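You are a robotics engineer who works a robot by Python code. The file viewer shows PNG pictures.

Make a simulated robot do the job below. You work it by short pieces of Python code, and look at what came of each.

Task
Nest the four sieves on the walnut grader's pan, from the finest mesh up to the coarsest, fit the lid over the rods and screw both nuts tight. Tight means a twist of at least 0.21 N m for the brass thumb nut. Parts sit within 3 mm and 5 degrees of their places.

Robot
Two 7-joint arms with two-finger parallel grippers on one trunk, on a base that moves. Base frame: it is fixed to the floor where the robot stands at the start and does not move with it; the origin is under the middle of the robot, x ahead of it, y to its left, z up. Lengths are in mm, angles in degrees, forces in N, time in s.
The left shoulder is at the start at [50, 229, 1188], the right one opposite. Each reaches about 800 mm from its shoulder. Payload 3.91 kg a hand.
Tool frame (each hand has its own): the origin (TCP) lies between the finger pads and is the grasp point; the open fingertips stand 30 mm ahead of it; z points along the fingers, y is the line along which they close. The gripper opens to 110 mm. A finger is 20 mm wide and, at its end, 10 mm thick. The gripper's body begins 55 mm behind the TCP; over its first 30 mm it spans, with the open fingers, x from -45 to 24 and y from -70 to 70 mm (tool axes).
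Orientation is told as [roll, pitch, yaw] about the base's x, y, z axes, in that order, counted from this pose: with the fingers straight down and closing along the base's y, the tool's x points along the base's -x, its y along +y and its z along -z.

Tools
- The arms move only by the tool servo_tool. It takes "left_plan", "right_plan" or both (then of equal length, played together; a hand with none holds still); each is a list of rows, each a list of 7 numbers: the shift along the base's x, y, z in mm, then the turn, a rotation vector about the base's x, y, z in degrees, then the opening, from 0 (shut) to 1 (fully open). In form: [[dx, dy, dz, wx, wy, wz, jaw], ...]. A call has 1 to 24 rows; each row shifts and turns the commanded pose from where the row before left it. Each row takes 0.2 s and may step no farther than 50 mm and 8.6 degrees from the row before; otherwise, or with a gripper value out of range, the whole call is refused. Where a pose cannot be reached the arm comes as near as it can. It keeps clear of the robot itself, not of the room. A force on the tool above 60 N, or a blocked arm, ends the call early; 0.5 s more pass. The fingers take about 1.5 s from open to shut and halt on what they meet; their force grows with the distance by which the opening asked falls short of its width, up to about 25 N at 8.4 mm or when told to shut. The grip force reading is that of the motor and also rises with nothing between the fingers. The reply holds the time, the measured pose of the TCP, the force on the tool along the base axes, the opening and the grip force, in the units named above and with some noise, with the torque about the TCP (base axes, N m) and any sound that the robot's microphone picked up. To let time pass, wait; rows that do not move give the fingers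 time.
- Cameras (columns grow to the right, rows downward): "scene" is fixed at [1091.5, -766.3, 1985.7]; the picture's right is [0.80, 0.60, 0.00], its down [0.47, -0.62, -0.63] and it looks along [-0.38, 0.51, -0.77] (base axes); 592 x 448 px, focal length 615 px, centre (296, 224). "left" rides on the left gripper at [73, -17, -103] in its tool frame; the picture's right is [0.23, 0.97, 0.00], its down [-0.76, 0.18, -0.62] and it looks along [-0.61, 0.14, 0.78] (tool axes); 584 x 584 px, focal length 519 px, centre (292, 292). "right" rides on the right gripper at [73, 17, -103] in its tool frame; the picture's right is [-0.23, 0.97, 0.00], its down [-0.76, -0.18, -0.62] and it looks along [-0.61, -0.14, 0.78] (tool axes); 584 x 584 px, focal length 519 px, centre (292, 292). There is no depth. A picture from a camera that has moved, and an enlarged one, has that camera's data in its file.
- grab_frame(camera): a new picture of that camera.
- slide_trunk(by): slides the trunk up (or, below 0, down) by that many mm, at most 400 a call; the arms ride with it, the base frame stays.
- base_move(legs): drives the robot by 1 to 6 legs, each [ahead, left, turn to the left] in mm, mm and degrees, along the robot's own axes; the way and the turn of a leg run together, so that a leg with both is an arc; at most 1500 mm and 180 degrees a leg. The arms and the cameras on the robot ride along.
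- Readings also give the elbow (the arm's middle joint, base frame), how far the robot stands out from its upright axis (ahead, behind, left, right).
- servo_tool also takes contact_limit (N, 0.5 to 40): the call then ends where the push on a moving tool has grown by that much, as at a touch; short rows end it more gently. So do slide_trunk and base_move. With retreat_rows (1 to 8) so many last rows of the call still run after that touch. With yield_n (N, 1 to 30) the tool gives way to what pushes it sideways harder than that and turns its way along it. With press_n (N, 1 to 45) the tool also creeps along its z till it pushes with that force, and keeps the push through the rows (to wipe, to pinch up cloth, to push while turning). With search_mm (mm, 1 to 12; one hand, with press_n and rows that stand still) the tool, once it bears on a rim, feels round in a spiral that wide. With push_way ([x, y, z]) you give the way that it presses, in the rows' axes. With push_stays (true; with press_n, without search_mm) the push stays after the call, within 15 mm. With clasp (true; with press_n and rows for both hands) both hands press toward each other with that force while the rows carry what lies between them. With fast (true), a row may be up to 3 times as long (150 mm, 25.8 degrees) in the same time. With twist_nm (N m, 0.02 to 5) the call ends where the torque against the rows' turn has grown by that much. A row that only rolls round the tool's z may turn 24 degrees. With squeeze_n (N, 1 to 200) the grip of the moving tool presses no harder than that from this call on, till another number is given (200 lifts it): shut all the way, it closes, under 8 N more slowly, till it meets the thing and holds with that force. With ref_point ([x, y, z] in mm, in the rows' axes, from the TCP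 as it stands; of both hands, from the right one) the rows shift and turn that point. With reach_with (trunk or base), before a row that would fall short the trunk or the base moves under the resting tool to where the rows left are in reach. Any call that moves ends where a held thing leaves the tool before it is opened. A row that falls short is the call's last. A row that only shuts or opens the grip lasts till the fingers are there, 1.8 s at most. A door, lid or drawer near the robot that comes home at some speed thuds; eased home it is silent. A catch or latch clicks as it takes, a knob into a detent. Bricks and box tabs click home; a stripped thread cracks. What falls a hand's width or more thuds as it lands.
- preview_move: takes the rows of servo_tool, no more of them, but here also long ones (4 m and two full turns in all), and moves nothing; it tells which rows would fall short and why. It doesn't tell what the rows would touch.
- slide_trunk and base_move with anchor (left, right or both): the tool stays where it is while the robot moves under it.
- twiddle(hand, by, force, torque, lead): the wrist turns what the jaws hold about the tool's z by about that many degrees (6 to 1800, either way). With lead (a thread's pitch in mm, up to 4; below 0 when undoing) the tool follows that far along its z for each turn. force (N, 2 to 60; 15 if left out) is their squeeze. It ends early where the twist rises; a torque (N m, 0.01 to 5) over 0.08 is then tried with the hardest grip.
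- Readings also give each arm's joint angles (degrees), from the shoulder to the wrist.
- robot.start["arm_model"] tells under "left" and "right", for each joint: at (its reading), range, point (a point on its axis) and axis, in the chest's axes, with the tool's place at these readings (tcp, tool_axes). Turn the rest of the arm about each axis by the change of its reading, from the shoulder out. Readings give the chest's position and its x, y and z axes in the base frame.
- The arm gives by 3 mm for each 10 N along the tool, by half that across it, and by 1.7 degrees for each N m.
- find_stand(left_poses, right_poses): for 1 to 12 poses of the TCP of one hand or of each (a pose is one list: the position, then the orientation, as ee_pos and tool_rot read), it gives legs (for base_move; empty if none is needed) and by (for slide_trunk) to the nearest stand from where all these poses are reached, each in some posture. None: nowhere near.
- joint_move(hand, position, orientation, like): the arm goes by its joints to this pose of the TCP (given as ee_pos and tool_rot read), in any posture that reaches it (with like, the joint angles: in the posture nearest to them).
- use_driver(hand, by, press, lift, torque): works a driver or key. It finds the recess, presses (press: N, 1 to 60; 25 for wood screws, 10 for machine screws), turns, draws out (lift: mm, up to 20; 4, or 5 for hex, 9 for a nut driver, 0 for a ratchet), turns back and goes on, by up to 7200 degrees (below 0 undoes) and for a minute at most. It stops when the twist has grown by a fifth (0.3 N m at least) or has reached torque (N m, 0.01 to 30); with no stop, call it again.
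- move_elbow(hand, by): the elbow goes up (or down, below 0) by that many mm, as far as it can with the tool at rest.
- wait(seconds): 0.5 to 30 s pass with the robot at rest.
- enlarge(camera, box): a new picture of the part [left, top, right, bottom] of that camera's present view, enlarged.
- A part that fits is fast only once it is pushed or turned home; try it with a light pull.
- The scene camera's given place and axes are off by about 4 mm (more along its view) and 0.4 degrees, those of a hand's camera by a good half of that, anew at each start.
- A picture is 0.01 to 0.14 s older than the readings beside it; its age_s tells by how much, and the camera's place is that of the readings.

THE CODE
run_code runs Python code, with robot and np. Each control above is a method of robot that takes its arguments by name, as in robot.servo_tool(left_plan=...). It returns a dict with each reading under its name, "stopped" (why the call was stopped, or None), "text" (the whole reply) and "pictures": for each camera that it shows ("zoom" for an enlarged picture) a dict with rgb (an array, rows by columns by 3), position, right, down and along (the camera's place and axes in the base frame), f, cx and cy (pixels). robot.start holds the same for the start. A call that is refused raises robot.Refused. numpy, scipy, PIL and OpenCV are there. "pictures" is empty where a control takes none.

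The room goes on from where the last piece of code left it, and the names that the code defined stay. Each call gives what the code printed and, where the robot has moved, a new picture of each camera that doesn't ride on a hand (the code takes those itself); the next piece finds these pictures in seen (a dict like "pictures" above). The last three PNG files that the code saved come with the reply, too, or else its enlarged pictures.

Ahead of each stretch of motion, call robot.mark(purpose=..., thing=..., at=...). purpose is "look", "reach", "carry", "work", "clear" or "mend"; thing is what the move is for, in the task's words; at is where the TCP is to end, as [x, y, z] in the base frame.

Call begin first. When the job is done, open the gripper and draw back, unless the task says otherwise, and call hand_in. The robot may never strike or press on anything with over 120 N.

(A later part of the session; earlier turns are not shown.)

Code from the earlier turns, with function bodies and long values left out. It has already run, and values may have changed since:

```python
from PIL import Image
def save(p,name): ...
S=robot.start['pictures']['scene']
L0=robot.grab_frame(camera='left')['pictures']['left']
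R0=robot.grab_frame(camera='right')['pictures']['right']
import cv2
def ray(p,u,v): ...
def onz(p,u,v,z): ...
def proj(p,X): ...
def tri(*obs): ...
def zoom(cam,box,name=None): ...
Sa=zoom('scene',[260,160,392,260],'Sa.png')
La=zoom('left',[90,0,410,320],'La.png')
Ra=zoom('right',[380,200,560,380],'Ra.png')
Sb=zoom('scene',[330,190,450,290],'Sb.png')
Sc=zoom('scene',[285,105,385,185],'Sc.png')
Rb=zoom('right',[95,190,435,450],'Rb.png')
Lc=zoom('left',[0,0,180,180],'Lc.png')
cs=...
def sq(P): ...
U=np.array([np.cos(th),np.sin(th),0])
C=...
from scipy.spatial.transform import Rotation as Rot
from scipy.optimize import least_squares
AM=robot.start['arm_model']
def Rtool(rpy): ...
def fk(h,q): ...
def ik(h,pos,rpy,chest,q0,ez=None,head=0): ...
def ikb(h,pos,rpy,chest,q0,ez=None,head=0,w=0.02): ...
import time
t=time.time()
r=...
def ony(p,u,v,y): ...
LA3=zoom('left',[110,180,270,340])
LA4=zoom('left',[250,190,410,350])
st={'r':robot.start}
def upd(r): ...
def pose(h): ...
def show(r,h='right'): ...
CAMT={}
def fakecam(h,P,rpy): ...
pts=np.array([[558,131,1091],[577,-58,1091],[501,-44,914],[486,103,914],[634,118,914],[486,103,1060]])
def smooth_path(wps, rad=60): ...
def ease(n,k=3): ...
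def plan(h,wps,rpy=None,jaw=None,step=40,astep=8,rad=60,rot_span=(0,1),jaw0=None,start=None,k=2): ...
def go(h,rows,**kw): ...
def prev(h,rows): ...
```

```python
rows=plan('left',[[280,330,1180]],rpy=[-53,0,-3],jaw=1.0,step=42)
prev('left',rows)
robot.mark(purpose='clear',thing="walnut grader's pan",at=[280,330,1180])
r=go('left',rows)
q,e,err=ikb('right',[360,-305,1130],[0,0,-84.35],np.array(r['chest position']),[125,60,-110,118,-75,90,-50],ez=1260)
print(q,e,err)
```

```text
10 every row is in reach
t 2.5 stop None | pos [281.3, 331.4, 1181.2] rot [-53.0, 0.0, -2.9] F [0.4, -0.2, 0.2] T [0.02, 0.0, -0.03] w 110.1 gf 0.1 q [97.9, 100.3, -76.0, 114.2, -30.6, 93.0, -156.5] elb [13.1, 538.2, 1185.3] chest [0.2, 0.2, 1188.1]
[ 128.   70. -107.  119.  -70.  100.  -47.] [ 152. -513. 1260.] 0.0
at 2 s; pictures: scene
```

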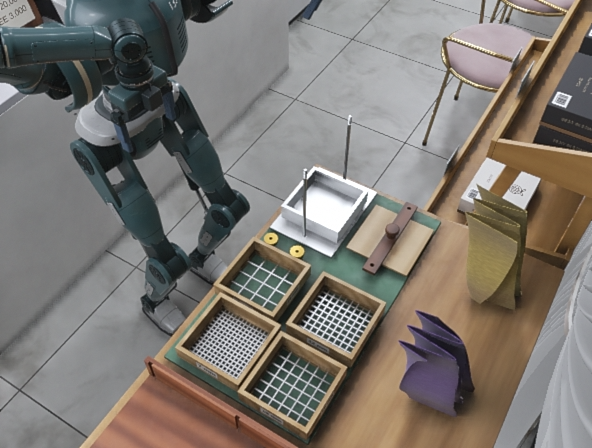

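```python
L1=robot.grab_frame(camera='left')['pictures']['left']
q,e,err=ikb('right',[360,-305,1130],[0,0,-84.35],np.array(r['chest position']),[125,60,-110,118,-75,90,-50],ez=1290)
qa=np.array(r['right_joint angles'])
print(q,[fk('right',qa+(q-qa)*t)[0].round(0).tolist() for t in np.linspace(0,1,7)])
robot.mark(purpose='reach',thing='7 mm sieve',at=[550,-325,1130])
r=upd(robot.joint_move(hand='right',position=[360,-305,1130],orientation=[0,0,-84.35],like=[float(x) for x in q])); show(r)
if not r['stopped']:
    r=upd(robot.base_move(legs=[[190,-20,0]])); print(r['text'])
R1=robot.grab_frame(camera='right')['pictures']['right']; save(R1,'R1.png')
L2=robot.grab_frame(camera='left')['pictures']['left']; save(L2,'L2.png')
```

```text
[ 143.   67. -126.  119.  -67.   94.  -49.] [[290.0, -200.0, -31.0], [300.0, -288.0, -12.0], [297.0, -335.0, -25.0], [308.0, -334.0, -53.0], [329.0, -304.0, -71.0], [347.0, -284.0, -76.0], [359.0, -306.0, -63.0]]
t 8.2 stop None | pos [361.1, -305.1, 1130.3] rot [0.0, 0.1, -84.7] F [0.2, 0.3, 0.4] T [-0.03, -0.02, 0.0] w 109.9 gf 0.0 q [138.5, 68.2, -119.7, 118.5, -67.6, 96.3, -48.4] elb [143.6, -508.9, 1277.6] chest [0.2, 0.1, 1188.0]
clock: 14.2
left_ee_pos: [449.5, 314.1, 1181.3]
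left_tool_rot: [-52.9, 0.2, -3.0]
left_ft_force: [1.2, -0.5, 0.0]
left_ft_torque: [0.0, -0.05, 0.01]
left_grip_width: 110.1
left_gripper_force: 0.1
left_joint angles: [98.7, 100.2, -76.6, 114.2, -30.8, 93.1, -156.3]
left_elbow: [185.6, 519.5, 1187.1]
right_ee_pos: [526.8, -322.8, 1129.9]
right_tool_rot: [0.0, 0.1, -84.7]
right_ft_force: [-0.6, -0.2, 0.8]
right_ft_torque: [-0.02, -0.03, -0.03]
right_grip_width: 109.9
right_gripper_force: 0.1
right_joint angles: [138.5, 68.2, -119.6, 118.6, -67.6, 96.3, -48.4]
right_elbow: [309.4, -527.9, 1281.4]
trunk travel left (down, up): [-408.0, 95.0]
robot x, y, heading: [168.8, -18.7, -0.3]
stands out: [431.0, 295.0, 593.0, 579.0]
chest position: [166.6, -17.4, 1187.7]
chest axes: [[1.0, -0.0016, 0.0], [0.0016, 1.0, 0.0], [0.0, 0.0, 1.0]]
stops so far: 1
stopped in leg 1: the robot was blocked (the scanner: something stands in the base's way); the commanded pose is now the measured one
at 14 s; pictures: scene, R1.png, L2.png
```

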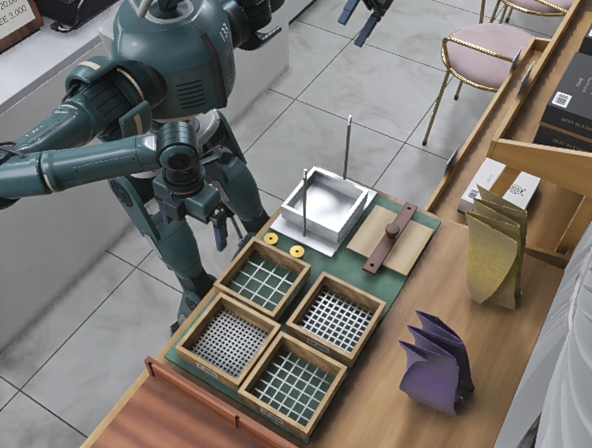

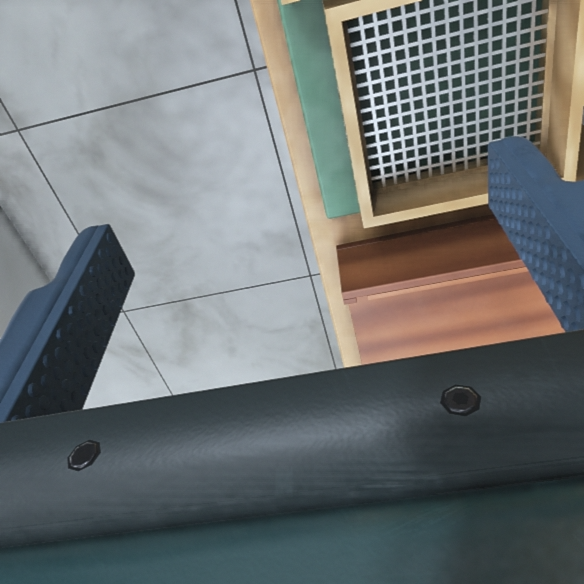

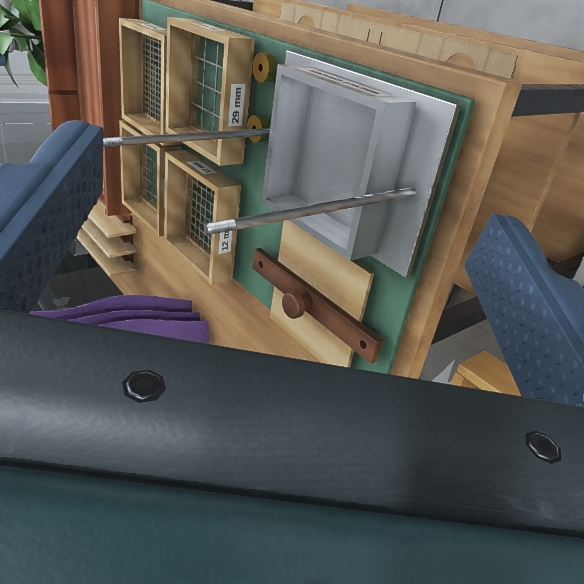

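```python
R1a=zoom('right',[310,0,584,274],'R1a.png')
L2a=zoom('left',[235,35,485,285],'L2a.png')
L2b=zoom('left',[60,5,340,285],'L2b.png')
L2c=zoom('left',[200,190,400,390])
```

```text
at 14 s; pictures: R1a.png, L2a.png, L2b.png
```

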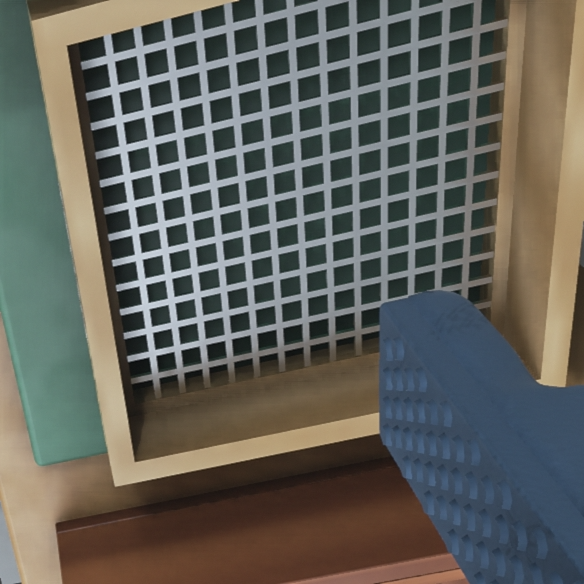

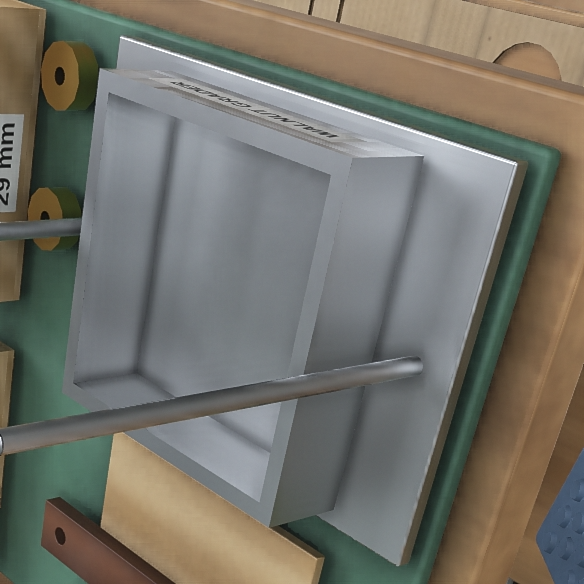

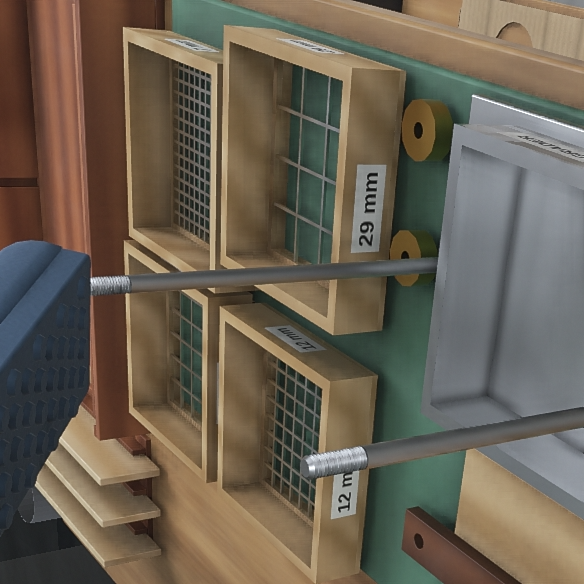

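```python
save(L2c,'L2c.png'); save(L1,'L1.png'); L2d=zoom('left',[95,110,245,260],'L2d.png')
```

```text
at 14 s; pictures: L2c.png, L1.png, L2d.png
```

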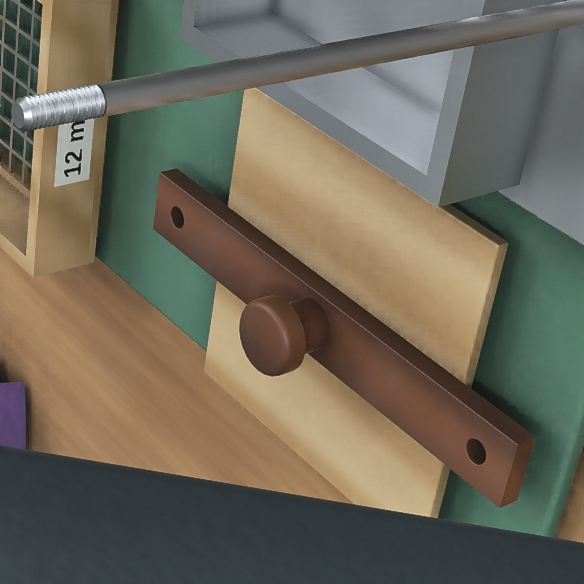

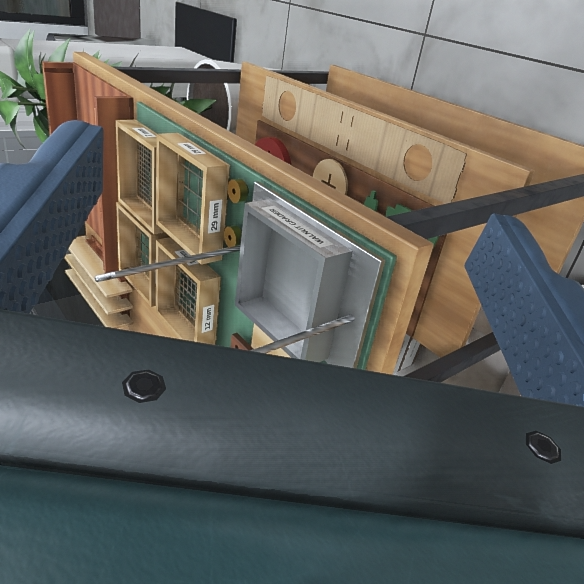

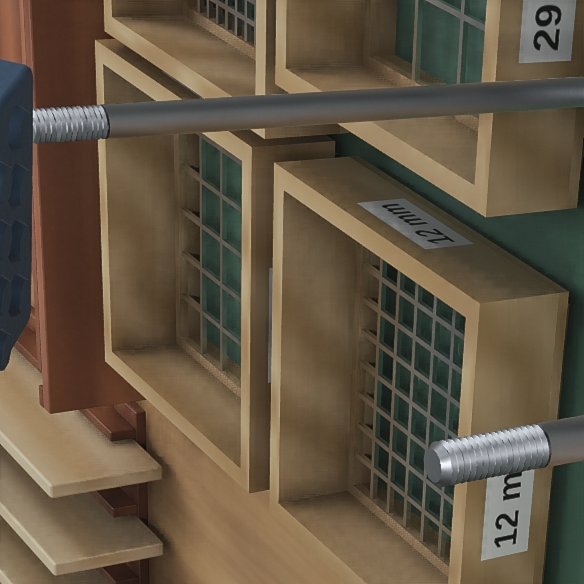

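```python
PAR={'pan_x':567.3,'pan_y':37.2,'pan_a':5.65,'pan_z':914,'W':148,'Wi':132,'zs':908,'hs':36,'bu':82,'bv':113,'zb':873,'rd':95,'zr':1091,'zt':1071,
 'lid_x':739,'lid_y':54,'lid_a':5.65,'zlp':876,'zlb':886,'zlk':912,'n1x':525,'n1y':-116,'n2x':594,'n2y':-110,'zn':883}
for k in ('7','12','19','29'): PAR[k+'_x']=C[k][0];PAR[k+'_y']=C[k][1];PAR[k+'_a']=5.65
def loc(P,k,u,v,z):
    a=np.radians(P[k+'_a']); return np.array([P[k+'_x']+u*np.cos(a)-v*np.sin(a),P[k+'_y']+u*np.sin(a)+v*np.cos(a),z])
SG={'-':-1,'+':1}
def pt(P,name):
    t=name.split()
    if t[0] in ('7','12','19','29','pan') :
        w=(P['Wi'] if t[1]=='i' else P['W'])/2
        z=P['pan_z'] if t[0]=='pan' else P['zs']
        if t[1]=='b': z=P['zb'] if t[0]=='pan' else z-P['hs']
        return loc(P,t[0],SG[t[2][0]]*w,SG[t[2][1]]*w,z)
    if t[0]=='base': return loc(P,'pan',SG[t[1][0]]*P['bu'],SG[t[1][1]]*P['bv'],P['zb'])
    if t[0]=='rod': return loc(P,'pan',0,SG[t[1]]*P['rd'],P[t[2]])
    if t[0]=='lid': return loc(P,'lid',SG[t[1][0]]*P['W']/2,SG[t[1][1]]*P['W']/2,P['zlp'])
    if t[0]=='hole': return loc(P,'lid',0,SG[t[1]]*P['rd'],P['zlb'])
    if t[0]=='knob': return loc(P,'lid',0,0,P['zlk'])
    if t[0] in('n1','n2'): return np.array([P[t[0]+'x'],P[t[0]+'y'],P['zn']])
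OBS=[]
def add(p,cam,view,d):
    for n,uv in d.items(): OBS.append(({k:v for k,v in p.items() if k!='rgb'},cam,view,n,np.array(uv,float)))
cn=['--','-+','++','+-']
for k,(p,o,i) in cs.items():
    add(p,'scene','S',{f'{k} o {c}':u for c,u in zip(cn,o)}); add(p,'scene','S',{f'{k} i {c}':u for c,u in zip(cn,i)})
add(Sa,'scene','S',{'pan o --':(97,207),'pan o -+':(244,29),'pan o ++':(487,137),'pan o +-':(350,323),'pan i --':(117,202),'pan i ++':(468,139),'base --':(45,301),'base +-':(320,433),'base ++':(524,144),'rod - zb':(198,343),'n1':(49,351),'n2':(166,408)})
add(Sc,'scene','S',{'rod + zr':(380.5,63),'rod - zr':(129.5,362.5),'pan o -+':(180,344)})
add(Sb,'scene','S',{'lid --':(101,256),'lid -+':(236,66),'lid ++':(492,179),'lid +-':(370,384),'hole -':(215.5,336),'hole +':(381.5,82),'knob':(307,172)})
add(La,'left','L0',{'pan o --':(105,81),'pan o -+':(469,132),'pan o ++':(413,433),'pan o +-':(117,400),'pan i --':(126,105),'pan i -+':(446,149),'base --':(33,26),'base +-':(58,365),'base ++':(477,412),'base -+':(551,101),'rod - zb':(85,218)})
add(LA3,'left','L0',{'pan o +-':(161,144),'pan i +-':(192,120),'hole -':(118.5,377.5),'lid +-':(202,546),'knob':(438.5,464)})
add(LA4,'left','L0',{'pan o ++':(240,175),'pan i ++':(212,145),'hole +':(252.5,408.5),'lid ++':(151,554),'rod + zr':(480.5,400.5)})
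add(Lc,'left','L0',{'n1':(211.5,143),'29 o -+':(12,31),'base --':(349,45),'pan o --':(480,145),'pan i --':(515,186)})
add(Ra,'right','R0',{'n1':(188,257),'n2':(224,426),'base --':(285,143),'rod - zb':(379,340),'29 b -+':(55,199),'29 o -+':(76,275)})
add(Rb,'right','R0',{'29 o --':(258,303),'29 o -+':(529,232),'7 o --':(27,394),'29 b -+':(518,192),'29 b --':(262,260),'7 b --':(41,351)})
add(R1a,'right','R1',{'7 o --':(115,486),'7 i --':(134,461),'7 o -+':(34,20),'7 i -+':(68,45)})
add(L2a,'left','L2',{'pan o --':(100,69),'pan o -+':(352,157),'pan o ++':(271,527),'pan o +-':(63,391),'pan i --':(108,93),'pan i -+':(331,175),'pan i ++':(260,503),'base --':(121,38),'base -+':(517,163),'base ++':(400,565),'n1':(60,76),'pan b -+':(423,156)})
add(L2b,'left','L2',{'7 o --':(123,28),'29 o --':(224,26),'29 o -+':(352,69),'29 o ++':(333,334),'29 b -+':(405,70),'29 b ++':(383,330),'12 o ++':(316,581),'12 o +-':(218,487)})
add(L2d,'left','L2',{'19 o --':(95,41),'19 o +-':(105,360),'19 o ++':(249,492),'12 o --':(274,164),'12 o -+':(479,302),'12 b -+':(569,292),'12 b --':(353,157),'rod + zr':(432.5,464),'29 o ++':(486,217)})
add(L2c,'left','L2',{'hole -':(177.5,217),'hole +':(476.5,451),'lid -+':(499,246),'lid +-':(205,372),'knob':(266,338)})
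def corr(p,d):
    B=np.array([p['right'],p['down'],p['along']]).T
    B2=B@Rot.from_rotvec(d[3:6],degrees=True).as_matrix()
    q=dict(p); q['position']=np.array(p['position'])+B@d[:3]; q['right'],q['down'],q['along']=B2.T; return q
CAL={c:np.zeros(6) for c in('scene','left','right')}; VIEW={}
def BA(verbose=True):
    names=list(PAR); views=sorted({o[2] for o in OBS if o[2]!='S'}); cams=list(CAL); n=len(names)
    pos=np.array([o[0]['position'] for o in OBS]); B=np.array([[o[0]['right'],o[0]['down'],o[0]['along']] for o in OBS])
    ff=np.array([o[0]['f'] for o in OBS]); cc=np.array([[o[0]['cx'],o[0]['cy']] for o in OBS]); uv=np.array([o[4] for o in OBS])
    ci=np.array([cams.index(o[1]) for o in OBS]); vi=np.array([views.index(o[2]) if o[2]!='S' else -1 for o in OBS])
    sig=np.array([[3,3,6,.3,.3,.3],[2,2,3,.2,.2,.2],[2,2,3,.2,.2,.2]]); cache={}
    def f(x):
        key=x[:n].tobytes()
        if key not in cache:
            P=dict(zip(names,x[:n])); cache[key]=np.array([pt(P,o[3]) for o in OBS])
        X=cache[key]
        dc=x[n:n+18].reshape(3,6); dv=np.vstack([x[n+18:].reshape(-1,6),np.zeros(6)]); d=dc[ci]+dv[vi]
        Y=np.einsum('nij,nj->ni',B,X-pos)-d[:,:3]; Y=Rot.from_rotvec(-d[:,3:],degrees=True).apply(Y)
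        e=(cc+ff[:,None]*Y[:,:2]/Y[:,2:]-uv)
        return np.concatenate([e.ravel()/1.0,(dc/sig).ravel(),(dv[:-1]/[.4,.4,.4,.05,.05,.05]).ravel()])
    x0=np.concatenate([[PAR[k] for k in names]]+[CAL[c] for c in cams]+[VIEW.get(v,np.zeros(6)) for v in views])
    s=least_squares(f,x0,loss='soft_l1',f_scale=2,max_nfev=25,x_scale='jac')
    sd=np.sqrt(np.diag(np.linalg.pinv(s.jac.T@s.jac)))
    PAR.update(dict(zip(names,s.x[:n])))
    for i,c in enumerate(cams): CAL[c]=s.x[n+6*i:n+6*i+6]
    for i,v in enumerate(views): VIEW[v]=s.x[n+18+6*i:n+24+6*i]
    e=s.fun[:2*len(OBS)].reshape(-1,2)
    if verbose:
        print('rms',np.sqrt((e**2).mean()).round(2),[(o[2],o[3],ee.round(1).tolist()) for o,ee in zip(OBS,e) if np.abs(ee).max()>2.2])
        print(', '.join(f'{k}={PAR[k]:.2f}±{sd[i]:.1f}' for i,k in enumerate(names))); print(CAL); print(VIEW)
PAR.pop('zt'); BA()
```

```text
rms 0.93 [('S', '29 o --', [0.1, -2.2]), ('S', '12 i --', [-2.7, 0.6]), ('S', '12 i ++', [3.3, 0.1]), ('L2', 'pan o ++', [-2.2, -0.3]), ('L2', 'pan b -+', [2.3, -0.1]), ('L2', '12 o ++', [-0.0, 2.5]), ('L2', '12 o +-', [-0.5, 6.3]), ('L2', '12 b --', [4.2, -0.3])]
pan_x=573.60±0.9, pan_y=34.56±0.7, pan_a=5.74±0.1, pan_z=909.90±0.8, W=149.55±0.3, Wi=133.48±0.3, zs=902.63±0.8, hs=35.46±0.3, bu=82.11±0.2, bv=114.31±0.2, zb=868.90±0.8, rd=95.95±0.2, zr=1088.20±0.8, lid_x=746.51±1.1, lid_y=51.97±0.8, lid_a=5.66±0.1, zlp=872.12±0.8, zlb=882.71±0.8, zlk=907.24±0.9, n1x=530.43±0.8, n1y=-117.44±0.6, n2x=599.64±0.9, n2y=-110.40±0.7, zn=877.86±0.9, 7_x=629.43±0.8, 7_y=-374.04±0.7, 7_a=5.55±0.1, 12_x=769.74±1.0, 12_y=-201.02±0.7, 12_a=5.75±0.1, 19_x=786.41±1.0, 19_y=-368.91±0.8, 19_a=5.83±0.1, 29_x=590.73±0.8, 29_y=-218.83±0.6, 29_a=5.60±0.1
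{'scene': array([ 1.78,  2.63, -5.09, -0.22,  0.03,  0.02]), 'left': array([-2.66,  2.83,  1.56, -0.08,  0.11, -0.19]), 'right': array([-1.07, -0.3 , -3.47,  0.  ,  0.06,  0.06])}
{'L0': array([-0.18,  0.07, -0.04,  0.01, -0.02, -0.02]), 'L2': array([ 0.09,  0.02,  0.06, -0.01,  0.03,  0.01]), 'R0': array([ 0.12,  0.04, -0.1 , -0.01,  0.02,  0.01]), 'R1': array([-0.16, -0.05,  0.05,  0.01, -0.02, -0.01])}
at 14 s; pictures: none, as the robot has not moved
```

```python
def cal(p,cam): return corr(p,CAL[cam])
def overlay(p,cam,polys,name,pts=(),col=(255,0,0)):
    q=cal(p,cam); im=np.ascontiguousarray(np.asarray(p['rgb']).astype('uint8')).copy()
    for pl in polys:
        uv=proj(q,np.array(pl)); cv2.polylines(im,[np.round((uv-0.5)*16).astype(np.int32)],True,col,1,cv2.LINE_AA,4)
    for X in pts:
        uv=proj(q,X); cv2.circle(im,tuple(int(a) for a in np.round((uv-0.5)*16)),32,col,1,cv2.LINE_AA,4)
    Image.fromarray(im).save(name)
def fingers(h,w=None):
    P,rp=pose(h); R=Rtool(rp); w=st['r'][h+'_grip_width'] if w is None else w
    return [[P+R@np.array([x,s*w/2,z]) for x,z in((10,-10),(10,30),(-10,30),(-10,-10))] for s in(1,-1)]
Fa=zoom('right',[30,200,170,340]); Fb=zoom('right',[444,120,584,260])
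overlay(Fa,'right',fingers('right'),'Fa.png'); overlay(Fb,'right',fingers('right'),'Fb.png'); overlay(L2,'left',fingers('left'),'Fc.png')
```

```text
at 14 s; pictures: Fa.png, Fb.png, Fc.png
```

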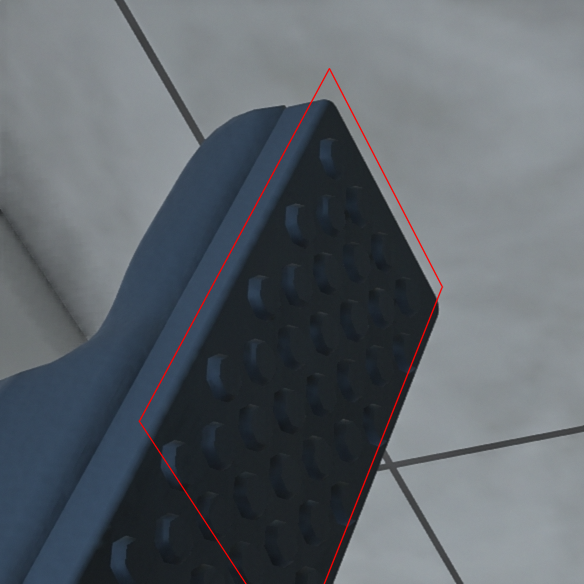

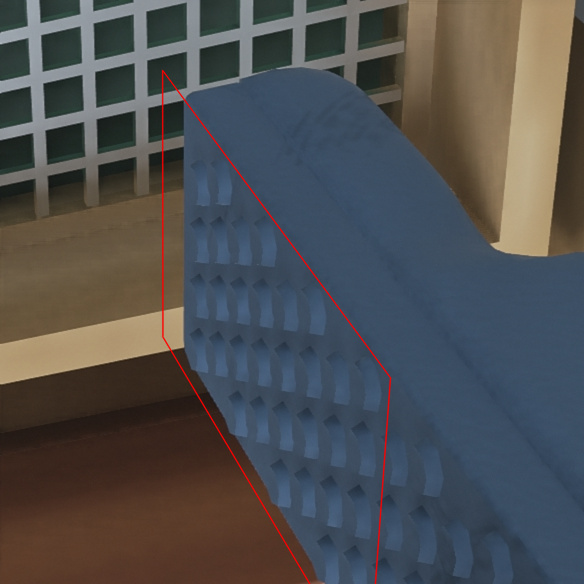

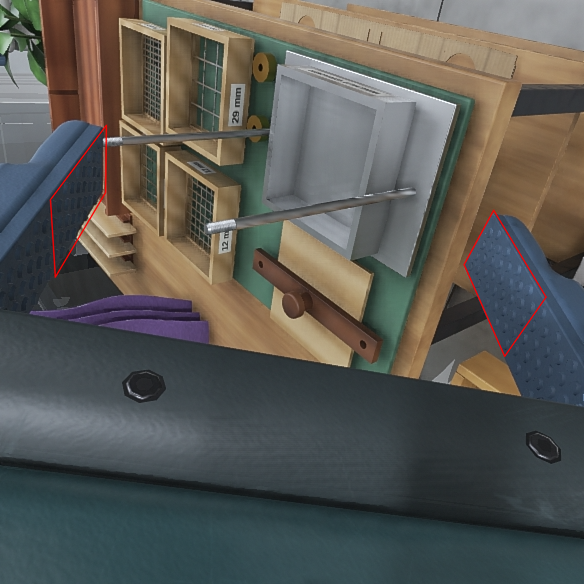

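```python
g=loc(PAR,'7',-70.8,0,PAR['zs']+6)
robot.mark(purpose='reach',thing='7 mm sieve',at=g.tolist())
rows=plan('right',[g+[0,0,110],g+[0,0,50]],rpy=[0,0,PAR['7_a']-90],jaw=0.27,step=30)
prev('right',rows)
r=go('right',rows); print(g)
def sieve_polys(k,P=None,z=None):
    P=P or PAR; z=(P['pan_z'] if k=='pan' else P['zs']) if z is None else z
    return [[loc(P,k,a*w/2,b*w/2,z) for a,b in((-1,-1),(-1,1),(1,1),(1,-1))] for w in(P['W'],P['Wi'])]
R2=zoom('right',[0,0,584,584]); overlay(R2,'right',sieve_polys('7')+fingers('right'),'R2.png')
```

```text
8 every row is in reach
t 16.1 stop None | pos [558.7, -381.8, 958.9] rot [-0.3, 0.2, -84.5] F [0.0, 0.5, -0.4] T [0.03, -0.01, -0.02] w 29.9 gf 0.1 q [112.6, 74.2, -123.6, 112.8, -88.7, 77.0, -58.9] elb [316.2, -539.6, 1215.7] chest [166.7, -17.5, 1188.0]
[ 558.96 -380.89  908.63]
at 16 s; pictures: scene, R2.png
```

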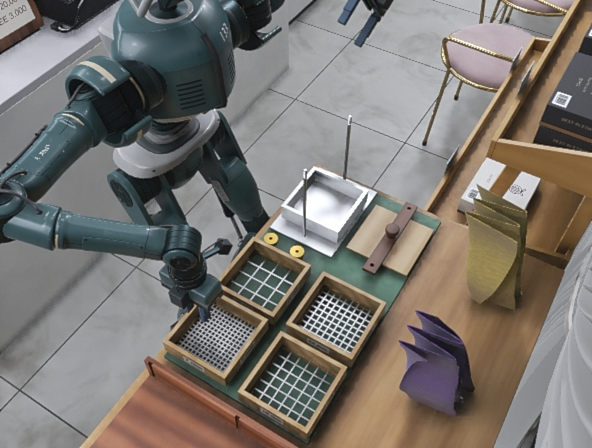

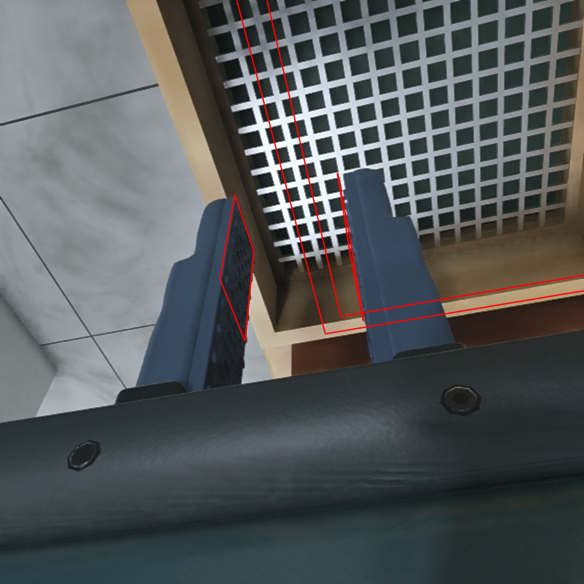

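```python
print(r['text'])
S7b=zoom('scene',[155,280,285,390]); overlay(S7b,'scene',sieve_polys('7')+sieve_polys('29')+sieve_polys('19'),'S7b.png')
L3b=zoom('left',[105,0,245,140]); overlay(L3b,'left',sieve_polys('7')+sieve_polys('29')+sieve_polys('19'),'L3b.png')
R2a=zoom('right',[200,230,360,390],'R2a.png')
```

```text
clock: 16.1
left_ee_pos: [449.5, 313.9, 1181.3]
left_tool_rot: [-52.9, 0.2, -3.0]
left_ft_force: [0.6, -0.3, 0.4]
left_ft_torque: [-0.02, -0.02, 0.0]
left_grip_width: 110.1
left_gripper_force: 0.0
left_joint angles: [98.7, 100.2, -76.7, 114.2, -30.8, 93.0, -156.3]
left_elbow: [185.6, 519.5, 1187.1]
right_ee_pos: [558.7, -381.8, 958.9]
right_tool_rot: [-0.3, 0.2, -84.5]
right_ft_force: [0.0, 0.5, -0.4]
right_ft_torque: [0.03, -0.01, -0.02]
right_grip_width: 29.9
right_gripper_force: 0.1
right_joint angles: [112.6, 74.2, -123.6, 112.8, -88.7, 77.0, -58.9]
right_elbow: [316.2, -539.6, 1215.7]
right joints allow a turn about the tool's z of: [230.0, -110.0]
trunk travel left (down, up): [-408.0, 95.0]
robot x, y, heading: [168.8, -18.7, -0.3]
stands out: [451.0, 295.0, 593.0, 590.0]
chest position: [166.7, -17.5, 1188.0]
chest axes: [[1.0, -0.0016, -0.0001], [0.0016, 1.0, 0.0001], [0.0001, -0.0001, 1.0]]
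stops so far: 1
at 16 s; pictures: S7b.png, L3b.png, R2a.png
```

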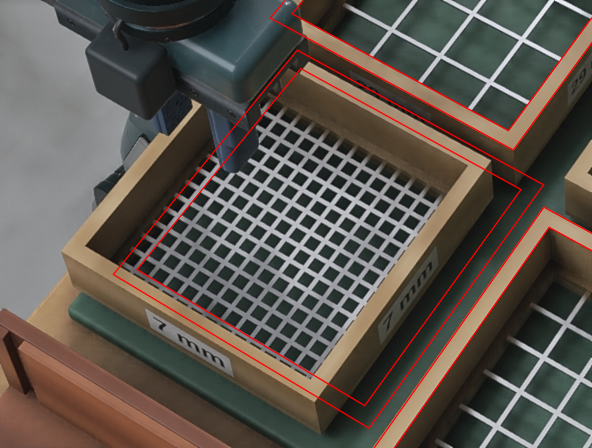

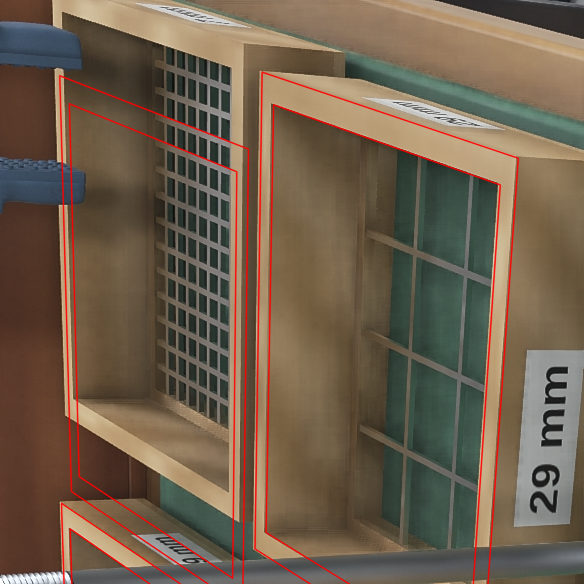

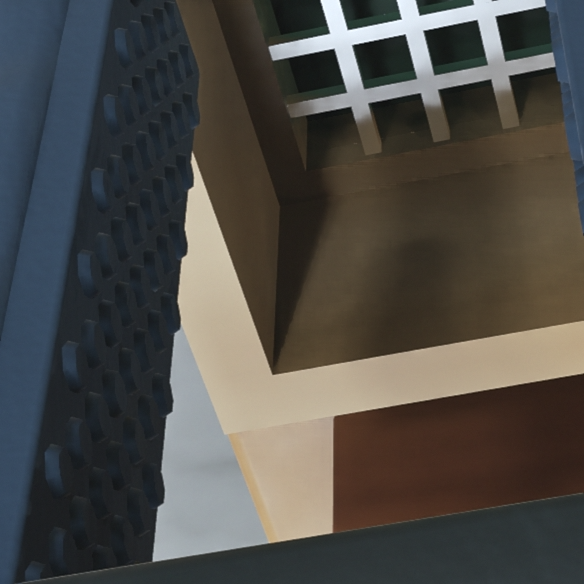

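```python
_pt0=pt
def pt(P,name):
    t=name.split()
    if t[0].startswith('s') and t[0]+'_x' in P:
        w=(P['Wi'] if t[1]=='i' else P['W'])/2; z=P.get(t[0]+'_z',P['zs'])
        if t[1]=='b': z-=P['hs']
        return loc(P,t[0],SG[t[2][0]]*w,SG[t[2][1]]*w,z)
    return _pt0(P,name)
PAR.update(s7_x=603,s7_y=-380,s7_a=5.6)
add(S7b,'scene','S',{'s7 o --':(62,252),'s7 i --':(86,246),'s7 o ++':(492,162),'s7 i ++':(468,167),'s7 o +-':(317,404),'s7 i +-':(311,381)})
add(L3b,'left','L2',{'s7 o -+':(243,44),'s7 o ++':(241,521),'s7 o +-':(65,416),'s7 b -+':(345,52)})
add(R2a,'right','R2',{'s7 i --':(273,374),'s7 o --':(226,435)})
BA()
overlay(R2,'right',sieve_polys('s7')+fingers('right'),'R2.png')
```

```text
rms 0.93 [('S', '12 i --', [-2.6, 0.7]), ('S', '12 i ++', [3.3, 0.1]), ('S', 'pan o ++', [0.0, -2.2]), ('L2', 'pan o ++', [-2.2, -0.2]), ('L2', 'pan b -+', [2.4, -0.1]), ('L2', '12 o ++', [0.0, 2.6]), ('L2', '12 o +-', [-0.5, 6.3]), ('L2', '12 b --', [4.7, -0.5])]
pan_x=573.56±0.8, pan_y=34.67±0.6, pan_a=5.75±0.1, pan_z=909.89±0.8, W=149.58±0.3, Wi=133.45±0.3, zs=902.63±0.8, hs=35.63±0.3, bu=82.10±0.2, bv=114.29±0.2, zb=868.89±0.8, rd=95.96±0.2, zr=1088.15±0.8, lid_x=746.46±1.0, lid_y=52.09±0.7, lid_a=5.67±0.1, zlp=872.12±0.8, zlb=882.71±0.8, zlk=907.23±0.9, n1x=530.42±0.7, n1y=-117.33±0.6, n2x=599.57±0.9, n2y=-110.28±0.7, zn=877.84±0.8, 7_x=629.39±0.7, 7_y=-373.89±0.7, 7_a=5.56±0.1, 12_x=769.72±0.9, 12_y=-200.87±0.7, 12_a=5.76±0.1, 19_x=786.35±0.9, 19_y=-368.72±0.8, 19_a=5.84±0.1, 29_x=590.74±0.7, 29_y=-218.72±0.6, 29_a=5.60±0.1, s7_x=600.87±0.7, s7_y=-379.67±0.7, s7_a=5.93±0.1
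{'scene': array([ 1.6 ,  2.26, -4.8 , -0.23,  0.04,  0.01]), 'left': array([-2.52,  2.8 ,  1.58, -0.09,  0.11, -0.21]), 'right': array([-0.91,  0.23, -3.6 ,  0.07,  0.04,  0.05])}
{'L0': array([-0.19,  0.06, -0.03,  0.01, -0.02, -0.01]), 'L2': array([ 0.1 ,  0.03,  0.06, -0.02,  0.03,  0.  ]), 'R0': array([ 0.12,  0.03, -0.08, -0.  ,  0.02,  0.01]), 'R1': array([-0.26, -0.14,  0.03,  0.02, -0.02, -0.01]), 'R2': array([ 0.09,  0.12, -0.  , -0.01,  0.  ,  0.  ])}
at 16 s; pictures: R2.png
```

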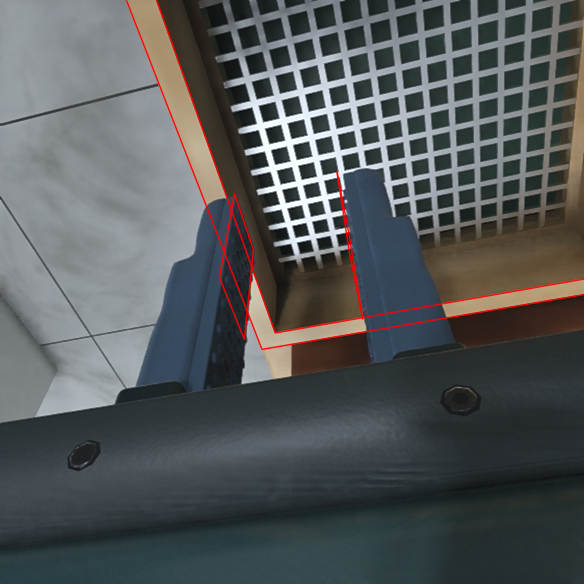

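```python
g=loc(PAR,'s7',-70.8,0,PAR['zs']+4)
robot.mark(purpose='reach',thing='7 mm sieve',at=g.tolist())
rows=plan('right',[g+[0,0,43],g],rpy=[0,0,PAR['s7_a']-90],jaw=0.27,step=14,rad=12)
r=go('right',rows); print(g,len(rows))
R3=zoom('right',[0,0,584,584]); overlay(R3,'right',sieve_polys('s7')+fingers('right'),'R3.png')
L3b=zoom('left',[85,0,225,140]); overlay(L3b,'left',sieve_polys('s7')+fingers('right'),'L3b.png')
```

```text
t 17.8 stop None | pos [531.1, -386.0, 906.5] rot [0.0, -0.2, -84.3] F [-0.8, 0.0, 0.7] T [0.0, 0.01, 0.02] w 29.9 gf 0.1 q [106.2, 77.7, -126.2, 116.4, -96.2, 70.4, -57.2] elb [297.8, -544.0, 1200.0] chest [166.7, -17.4, 1188.0]
[ 530.45 -386.98  906.63] 7
at 18 s; pictures: scene, R3.png, L3b.png
```

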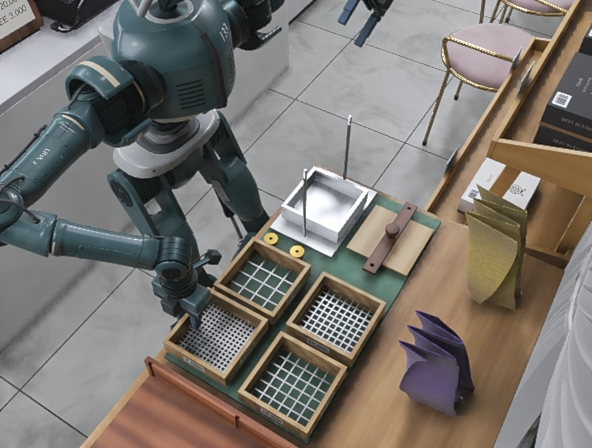

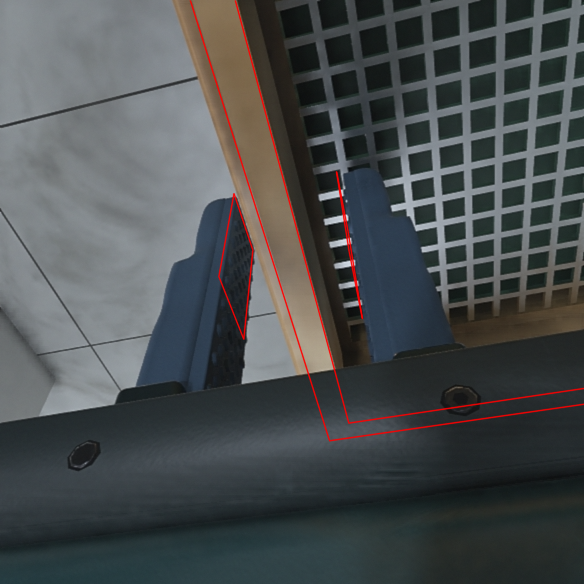

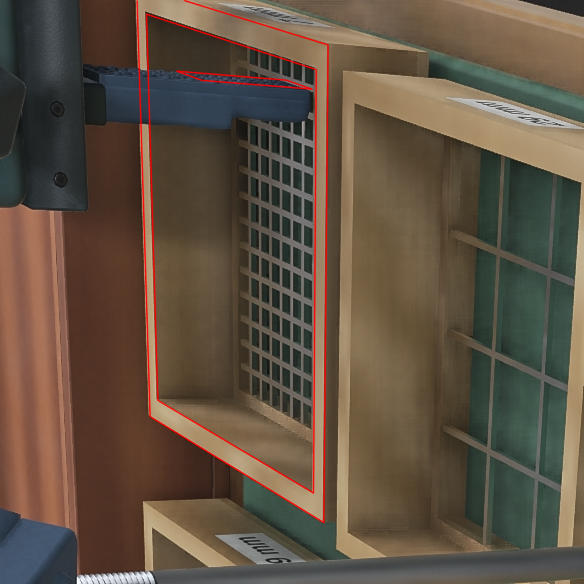

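```python
r=go('right',[[0,0,0,0,0,0,0.0]])
grasp=pose('right')
R4=zoom('right',[0,0,584,584])
pl=loc(PAR,'pan',-70.8,0,PAR['pan_z']+36+4)
robot.mark(purpose='carry',thing='7 mm sieve',at=pl.tolist())
r=go('right',plan('right',[grasp[0]+[0,0,70]],jaw=0.0,step=25))
R5=zoom('right',[0,0,584,584]); save(R4,'R4.png'); save(R5,'R5.png')
S7c=zoom('scene',[150,265,280,375]); overlay(S7c,'scene',sieve_polys('s7',z=PAR['zs']+pose('right')[0][2]-grasp[0][2]),'S7c.png')
```

```text
t 18.6 stop None | pos [531.1, -386.0, 906.5] rot [0.0, -0.1, -83.7] F [-0.3, -0.2, -0.5] T [0.01, 0.02, -0.05] w 7.9 gf 25.7 q [106.2, 77.7, -126.2, 116.4, -96.3, 70.4, -57.6] elb [297.8, -544.0, 1200.0] chest [166.6, -17.4, 1188.0]
t 20.0 stop None | pos [531.5, -386.1, 976.7] rot [0.2, -0.3, -83.7] F [0.1, -0.1, -2.3] T [0.0, 0.12, 0.01] w 7.9 gf 24.5 q [112.9, 80.8, -119.1, 119.2, -90.3, 82.7, -58.8] elb [282.6, -547.9, 1205.3] chest [166.8, -17.5, 1188.0]
at 20 s; pictures: scene, R4.png, R5.png, S7c.png
```

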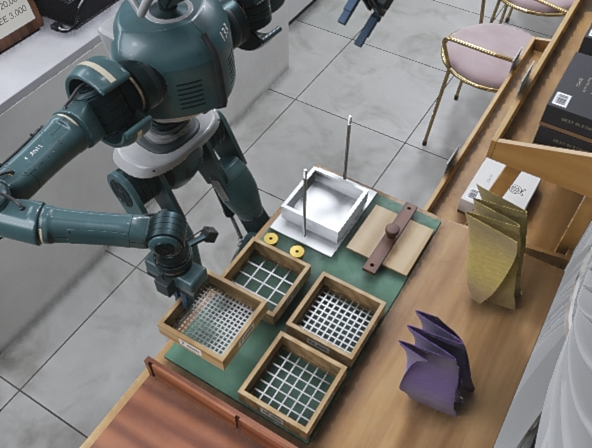

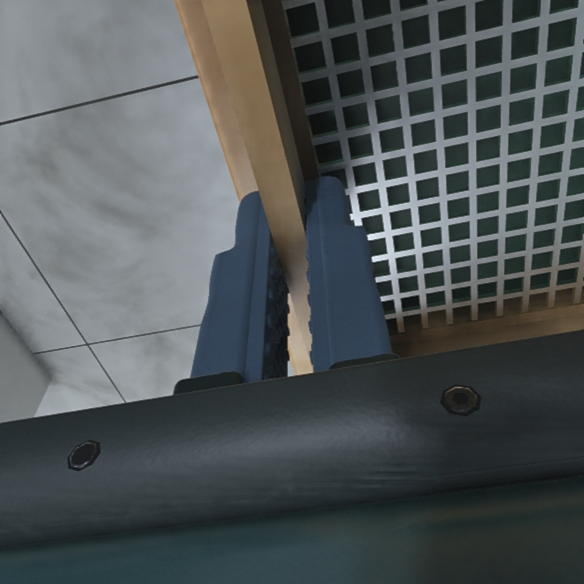

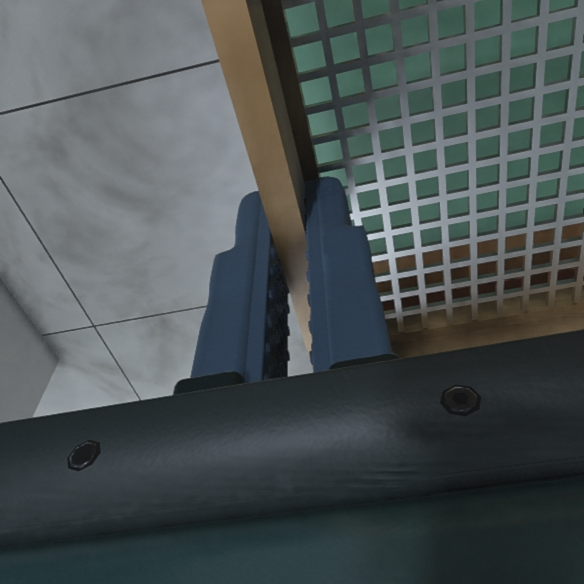

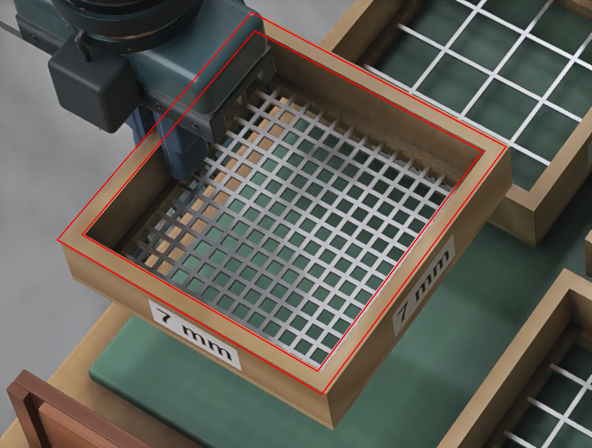

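```python
th=np.radians(PAR['pan_a']); U=np.array([np.cos(th),np.sin(th),0]); V=np.array([-np.sin(th),np.cos(th),0]); Z=np.array([0,0,1.])
def atz(p,z): return np.array([p[0],p[1],z])
P,_=pose('right')
rows=plan('right',[atz(pl-290*V+5*U,1168),atz(pl,1168),pl+20*Z],rpy=[0,-0.4,PAR['pan_a']-90],jaw=0.0,step=36,rad=[80,35])
prev('right',rows)
X=P+np.cumsum(np.array(rows)[:,:3],0); print(np.c_[(X-pl)@U,(X-pl)@V,X[:,2]].round(0).tolist())
print(Rtool([0,-0.4,PAR['pan_a']-90])[:,2]*57.3, Rtool([0.4,0,PAR['pan_a']-90])[:,2]*57.3)
```

```text
21 every row is in reach
[[-12.0, -407.0, 989.0], [-10.0, -391.0, 1012.0], [-7.0, -372.0, 1042.0], [-4.0, -352.0, 1072.0], [-1.0, -333.0, 1102.0], [1.0, -311.0, 1129.0], [3.0, -282.0, 1150.0], [4.0, -249.0, 1163.0], [4.0, -214.0, 1168.0], [3.0, -178.0, 1168.0], [2.0, -143.0, 1168.0], [2.0, -107.0, 1168.0], [1.0, -72.0, 1168.0], [1.0, -36.0, 1168.0], [0.0, -5.0, 1154.0], [0.0, 0.0, 1119.0], [0.0, 0.0, 1084.0], [0.0, 0.0, 1048.0], [0.0, 0.0, 1013.0], [0.0, 0.0, 984.0], [0.0, 0.0, 970.0]]
[  0.04  -0.4  -57.3 ] [  0.4    0.04 -57.3 ]
at 20 s; pictures: scene
```

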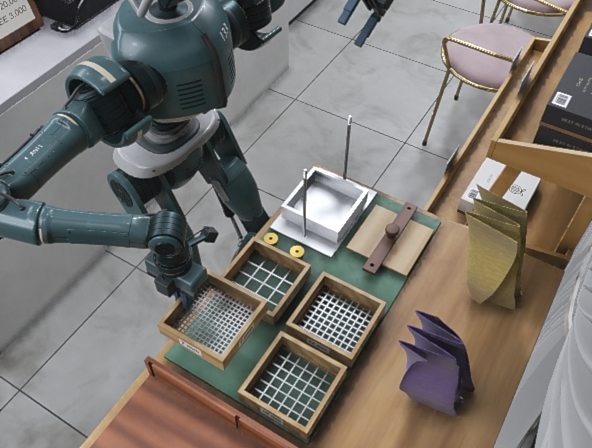

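```python
rows=plan('right',[atz(pl-290*V+5*U,1168),atz(pl,1168),pl+20*Z],rpy=[0.4,0,PAR['pan_a']-90],jaw=0.0,step=33,rad=[80,35])
print(len(rows))
r=go('right',rows); print(pl)
def views(zrim,tag):
    global Sx,Lx,Rx
    polys=sieve_polys('pan',z=zrim)+sieve_polys('pan',z=zrim-36)[:1]+sieve_polys('pan')[:1]
    c=proj(cal(S,'scene'),loc(PAR,'pan',0,0,zrim-25)); 
    Sx=zoom('scene',[int(c[0]-60),int(c[1]-48),int(c[0]+60),int(c[1]+48)]); overlay(Sx,'scene',polys,f'S{tag}.png')
    c=proj(cal(L2,'left'),loc(PAR,'pan',0,10,zrim-25)); 
    y0=max(0,int(c[1]-150)); Lx=zoom('left',[int(c[0]-150),y0,int(c[0]+150),y0+300]); overlay(Lx,'left',polys,f'L{tag}.png')
    Rx=zoom('right',[0,0,584,584]); overlay(Rx,'right',polys,f'R{tag}.png')
views(pose('right')[0][2]-4,'x')
```

```text
23
t 25.1 stop None | pos [501.9, 28.3, 969.9] rot [0.3, 0.0, -84.7] F [-0.1, 0.3, -2.0] T [-0.03, 0.16, 0.0] w 7.9 gf 25.2 q [111.4, 2.3, -114.6, 106.7, -74.6, 62.3, 0.6] elb [507.8, -238.4, 1293.7] chest [166.9, -16.9, 1187.7]
[503.12  27.57 949.89]
at 25 s; pictures: scene, Sx.png, Lx.png, Rx.png
```

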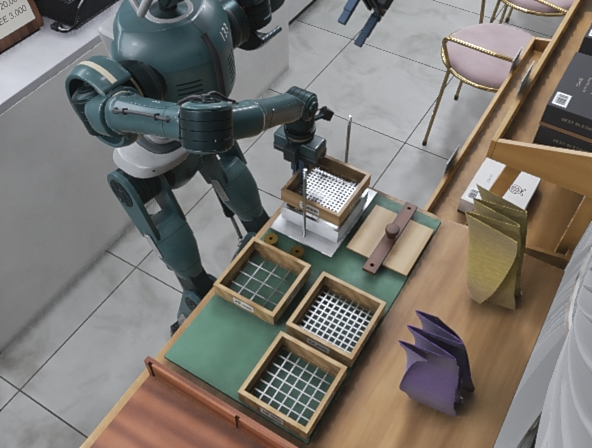

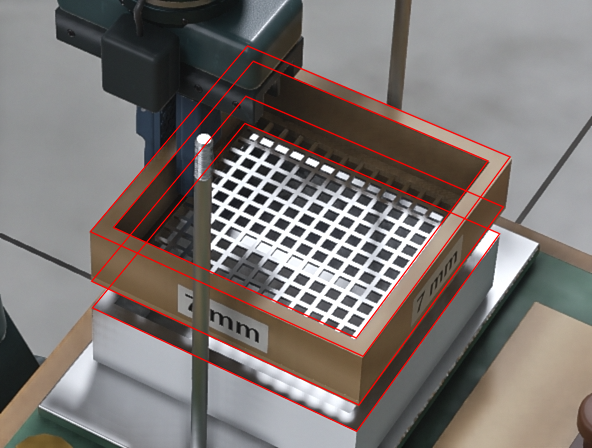

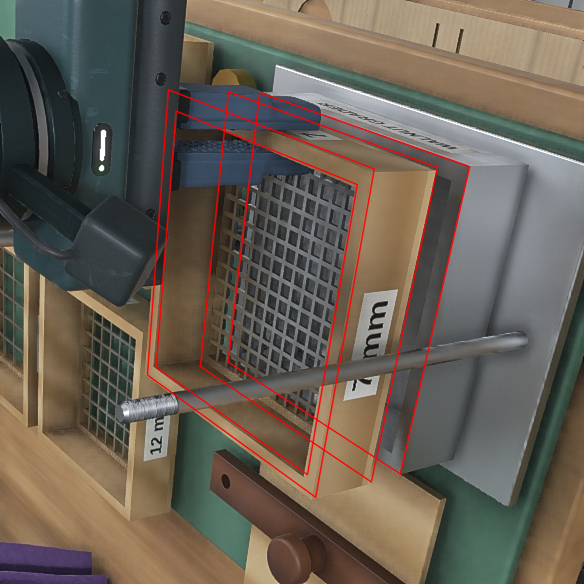

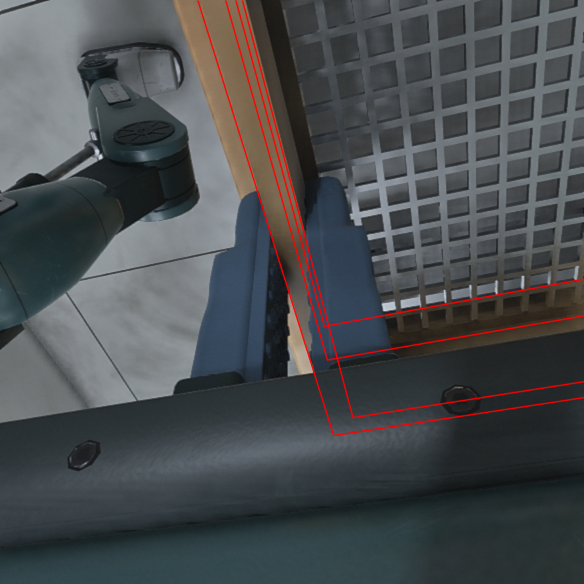

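```python
from scipy.ndimage import map_coordinates, gaussian_filter
def edge_fit(items,c0,a0,rng=(3.0,1.5,1.0),prior=(5,5,5,2,2,2),verbose=True):
    # items: (picture, cam, [(A,B) local endpoints]); returns du,dv,dz, rot about u,v,z (deg)
    Ra=Rot.from_euler('z',a0,degrees=True).as_matrix(); x=np.zeros(6)
    W=lambda x,X: c0+(Rot.from_rotvec(x[3:],degrees=True).apply(X)+x[:3])@Ra.T
    ims=[gaussian_filter(np.asarray(p['rgb']).astype(float),(0.8,0.8,0)) for p,_,_ in items]
    for rr in rng:
        M=[]
        for (p,cam,edges),im in zip(items,ims):
            q=cal(p,cam); Xs=[];Ns=[];Ds=[]
            for A,B in edges:
                A=np.array(A,float);B=np.array(B,float); n=max(2,int(np.linalg.norm(B-A)/9))
                ts=(np.arange(n)+0.5)/n; X=A+ts[:,None]*(B-A); uv=proj(q,W(x,X)); t=uv[-1]-uv[0]; t/=np.linalg.norm(t); nn=np.array([-t[1],t[0]])
                sc=q['f']/((c0-q['position'])@q['along']); s=np.arange(-rr*sc-1,rr*sc+1.01,0.5); ta=np.linspace(-2,2,5)*sc
                G=uv[:,None,None,:]+s[None,:,None,None]*nn+ta[None,None,:,None]*t-0.5
                I=np.stack([map_coordinates(im[...,c],[G[...,1],G[...,0]],order=1,mode='nearest').mean(2) for c in range(3)],-1)
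                g=np.linalg.norm(I[:,2:]-I[:,:-2],axis=-1)
                for i in range(n):
                    j=g[i].argmax()
                    if 0<j<g.shape[1]-1 and g[i,j]>5 and 0<uv[i,0]<im.shape[1] and 0<uv[i,1]<im.shape[0]:
                        dj=0.5*(g[i,j-1]-g[i,j+1])/(g[i,j-1]-2*g[i,j]+g[i,j+1])
                        Xs.append(X[i]);Ns.append(nn/sc);Ds.append((uv[i]@nn+s[j+1]+dj*0.5)/sc)
            if Xs: M.append((q,np.array(Xs),np.array(Ns),np.array(Ds)))
        f=lambda x: np.concatenate([((proj(q,W(x,X))*N).sum(1)-D)/0.3 for q,X,N,D in M]+[x/np.array(prior)])
        s_=least_squares(f,x,loss='cauchy'); x=s_.x
    if verbose: print('fit du,dv,dz,ru,rv,rz',x.round(2),'n',[len(m[1]) for m in M],'med res',np.median(np.abs(s_.fun*0.3)).round(2))
    return x
o_,i_=74.9,66.8
E_S=[((-o_,-o_,0),(o_,-o_,0)),((o_,-o_,0),(o_,o_,0)),((-20,o_,0),(o_,o_,0)),((-o_,-o_,0),(-o_,-35,0)),((-i_,-i_,0),(-i_,-30,0)),((-20,i_,0),(i_,i_,0)),((o_,-o_,0),(o_,-o_,-36)),((-o_,-o_,0),(-o_,-o_,-36)),((o_,o_,0),(o_,o_,-36))]
E_Sb=[((-o_,-o_,-36),(o_,-o_,-36)),((o_,-o_,-36),(o_,o_,-36))]
E_L=[((-o_,o_,0),(o_,o_,0)),((o_,-o_,0),(o_,o_,0)),((i_,-i_,0),(i_,i_,0)),((-o_,o_,-36),(o_,o_,-36)),((-o_,o_,0),(-o_,o_,-36)),((o_,o_,0),(o_,o_,-36)),((-o_,20,-36),(-o_,o_,-36)),((-i_,20,0),(-i_,i_,0))]
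def fit_held(zrim): return edge_fit([(Sx,'scene',E_S+E_Sb),(Lx,'left',E_L)],loc(PAR,'pan',0,0,zrim),PAR['pan_a'])
t=time.time()
xp=edge_fit([(Sa,'scene',E_S),(L2a,'left',E_L[:3]+E_L[4:6]+E_L[7:])],loc(PAR,'pan',0,0,PAR['pan_z']),PAR['pan_a'])
xh=fit_held(pose('right')[0][2]-4); print(time.time()-t)
```

```text
fit du,dv,dz,ru,rv,rz [ 0.17 -0.28  0.16  0.04  0.16 -0.04] n [61, 52] med res 0.07
fit du,dv,dz,ru,rv,rz [ 0.83 -0.74  0.59  0.2  -0.26 -0.47] n [94, 73] med res 0.09
0.1359572410583496
at 25 s; pictures: none, as the robot has not moved
```

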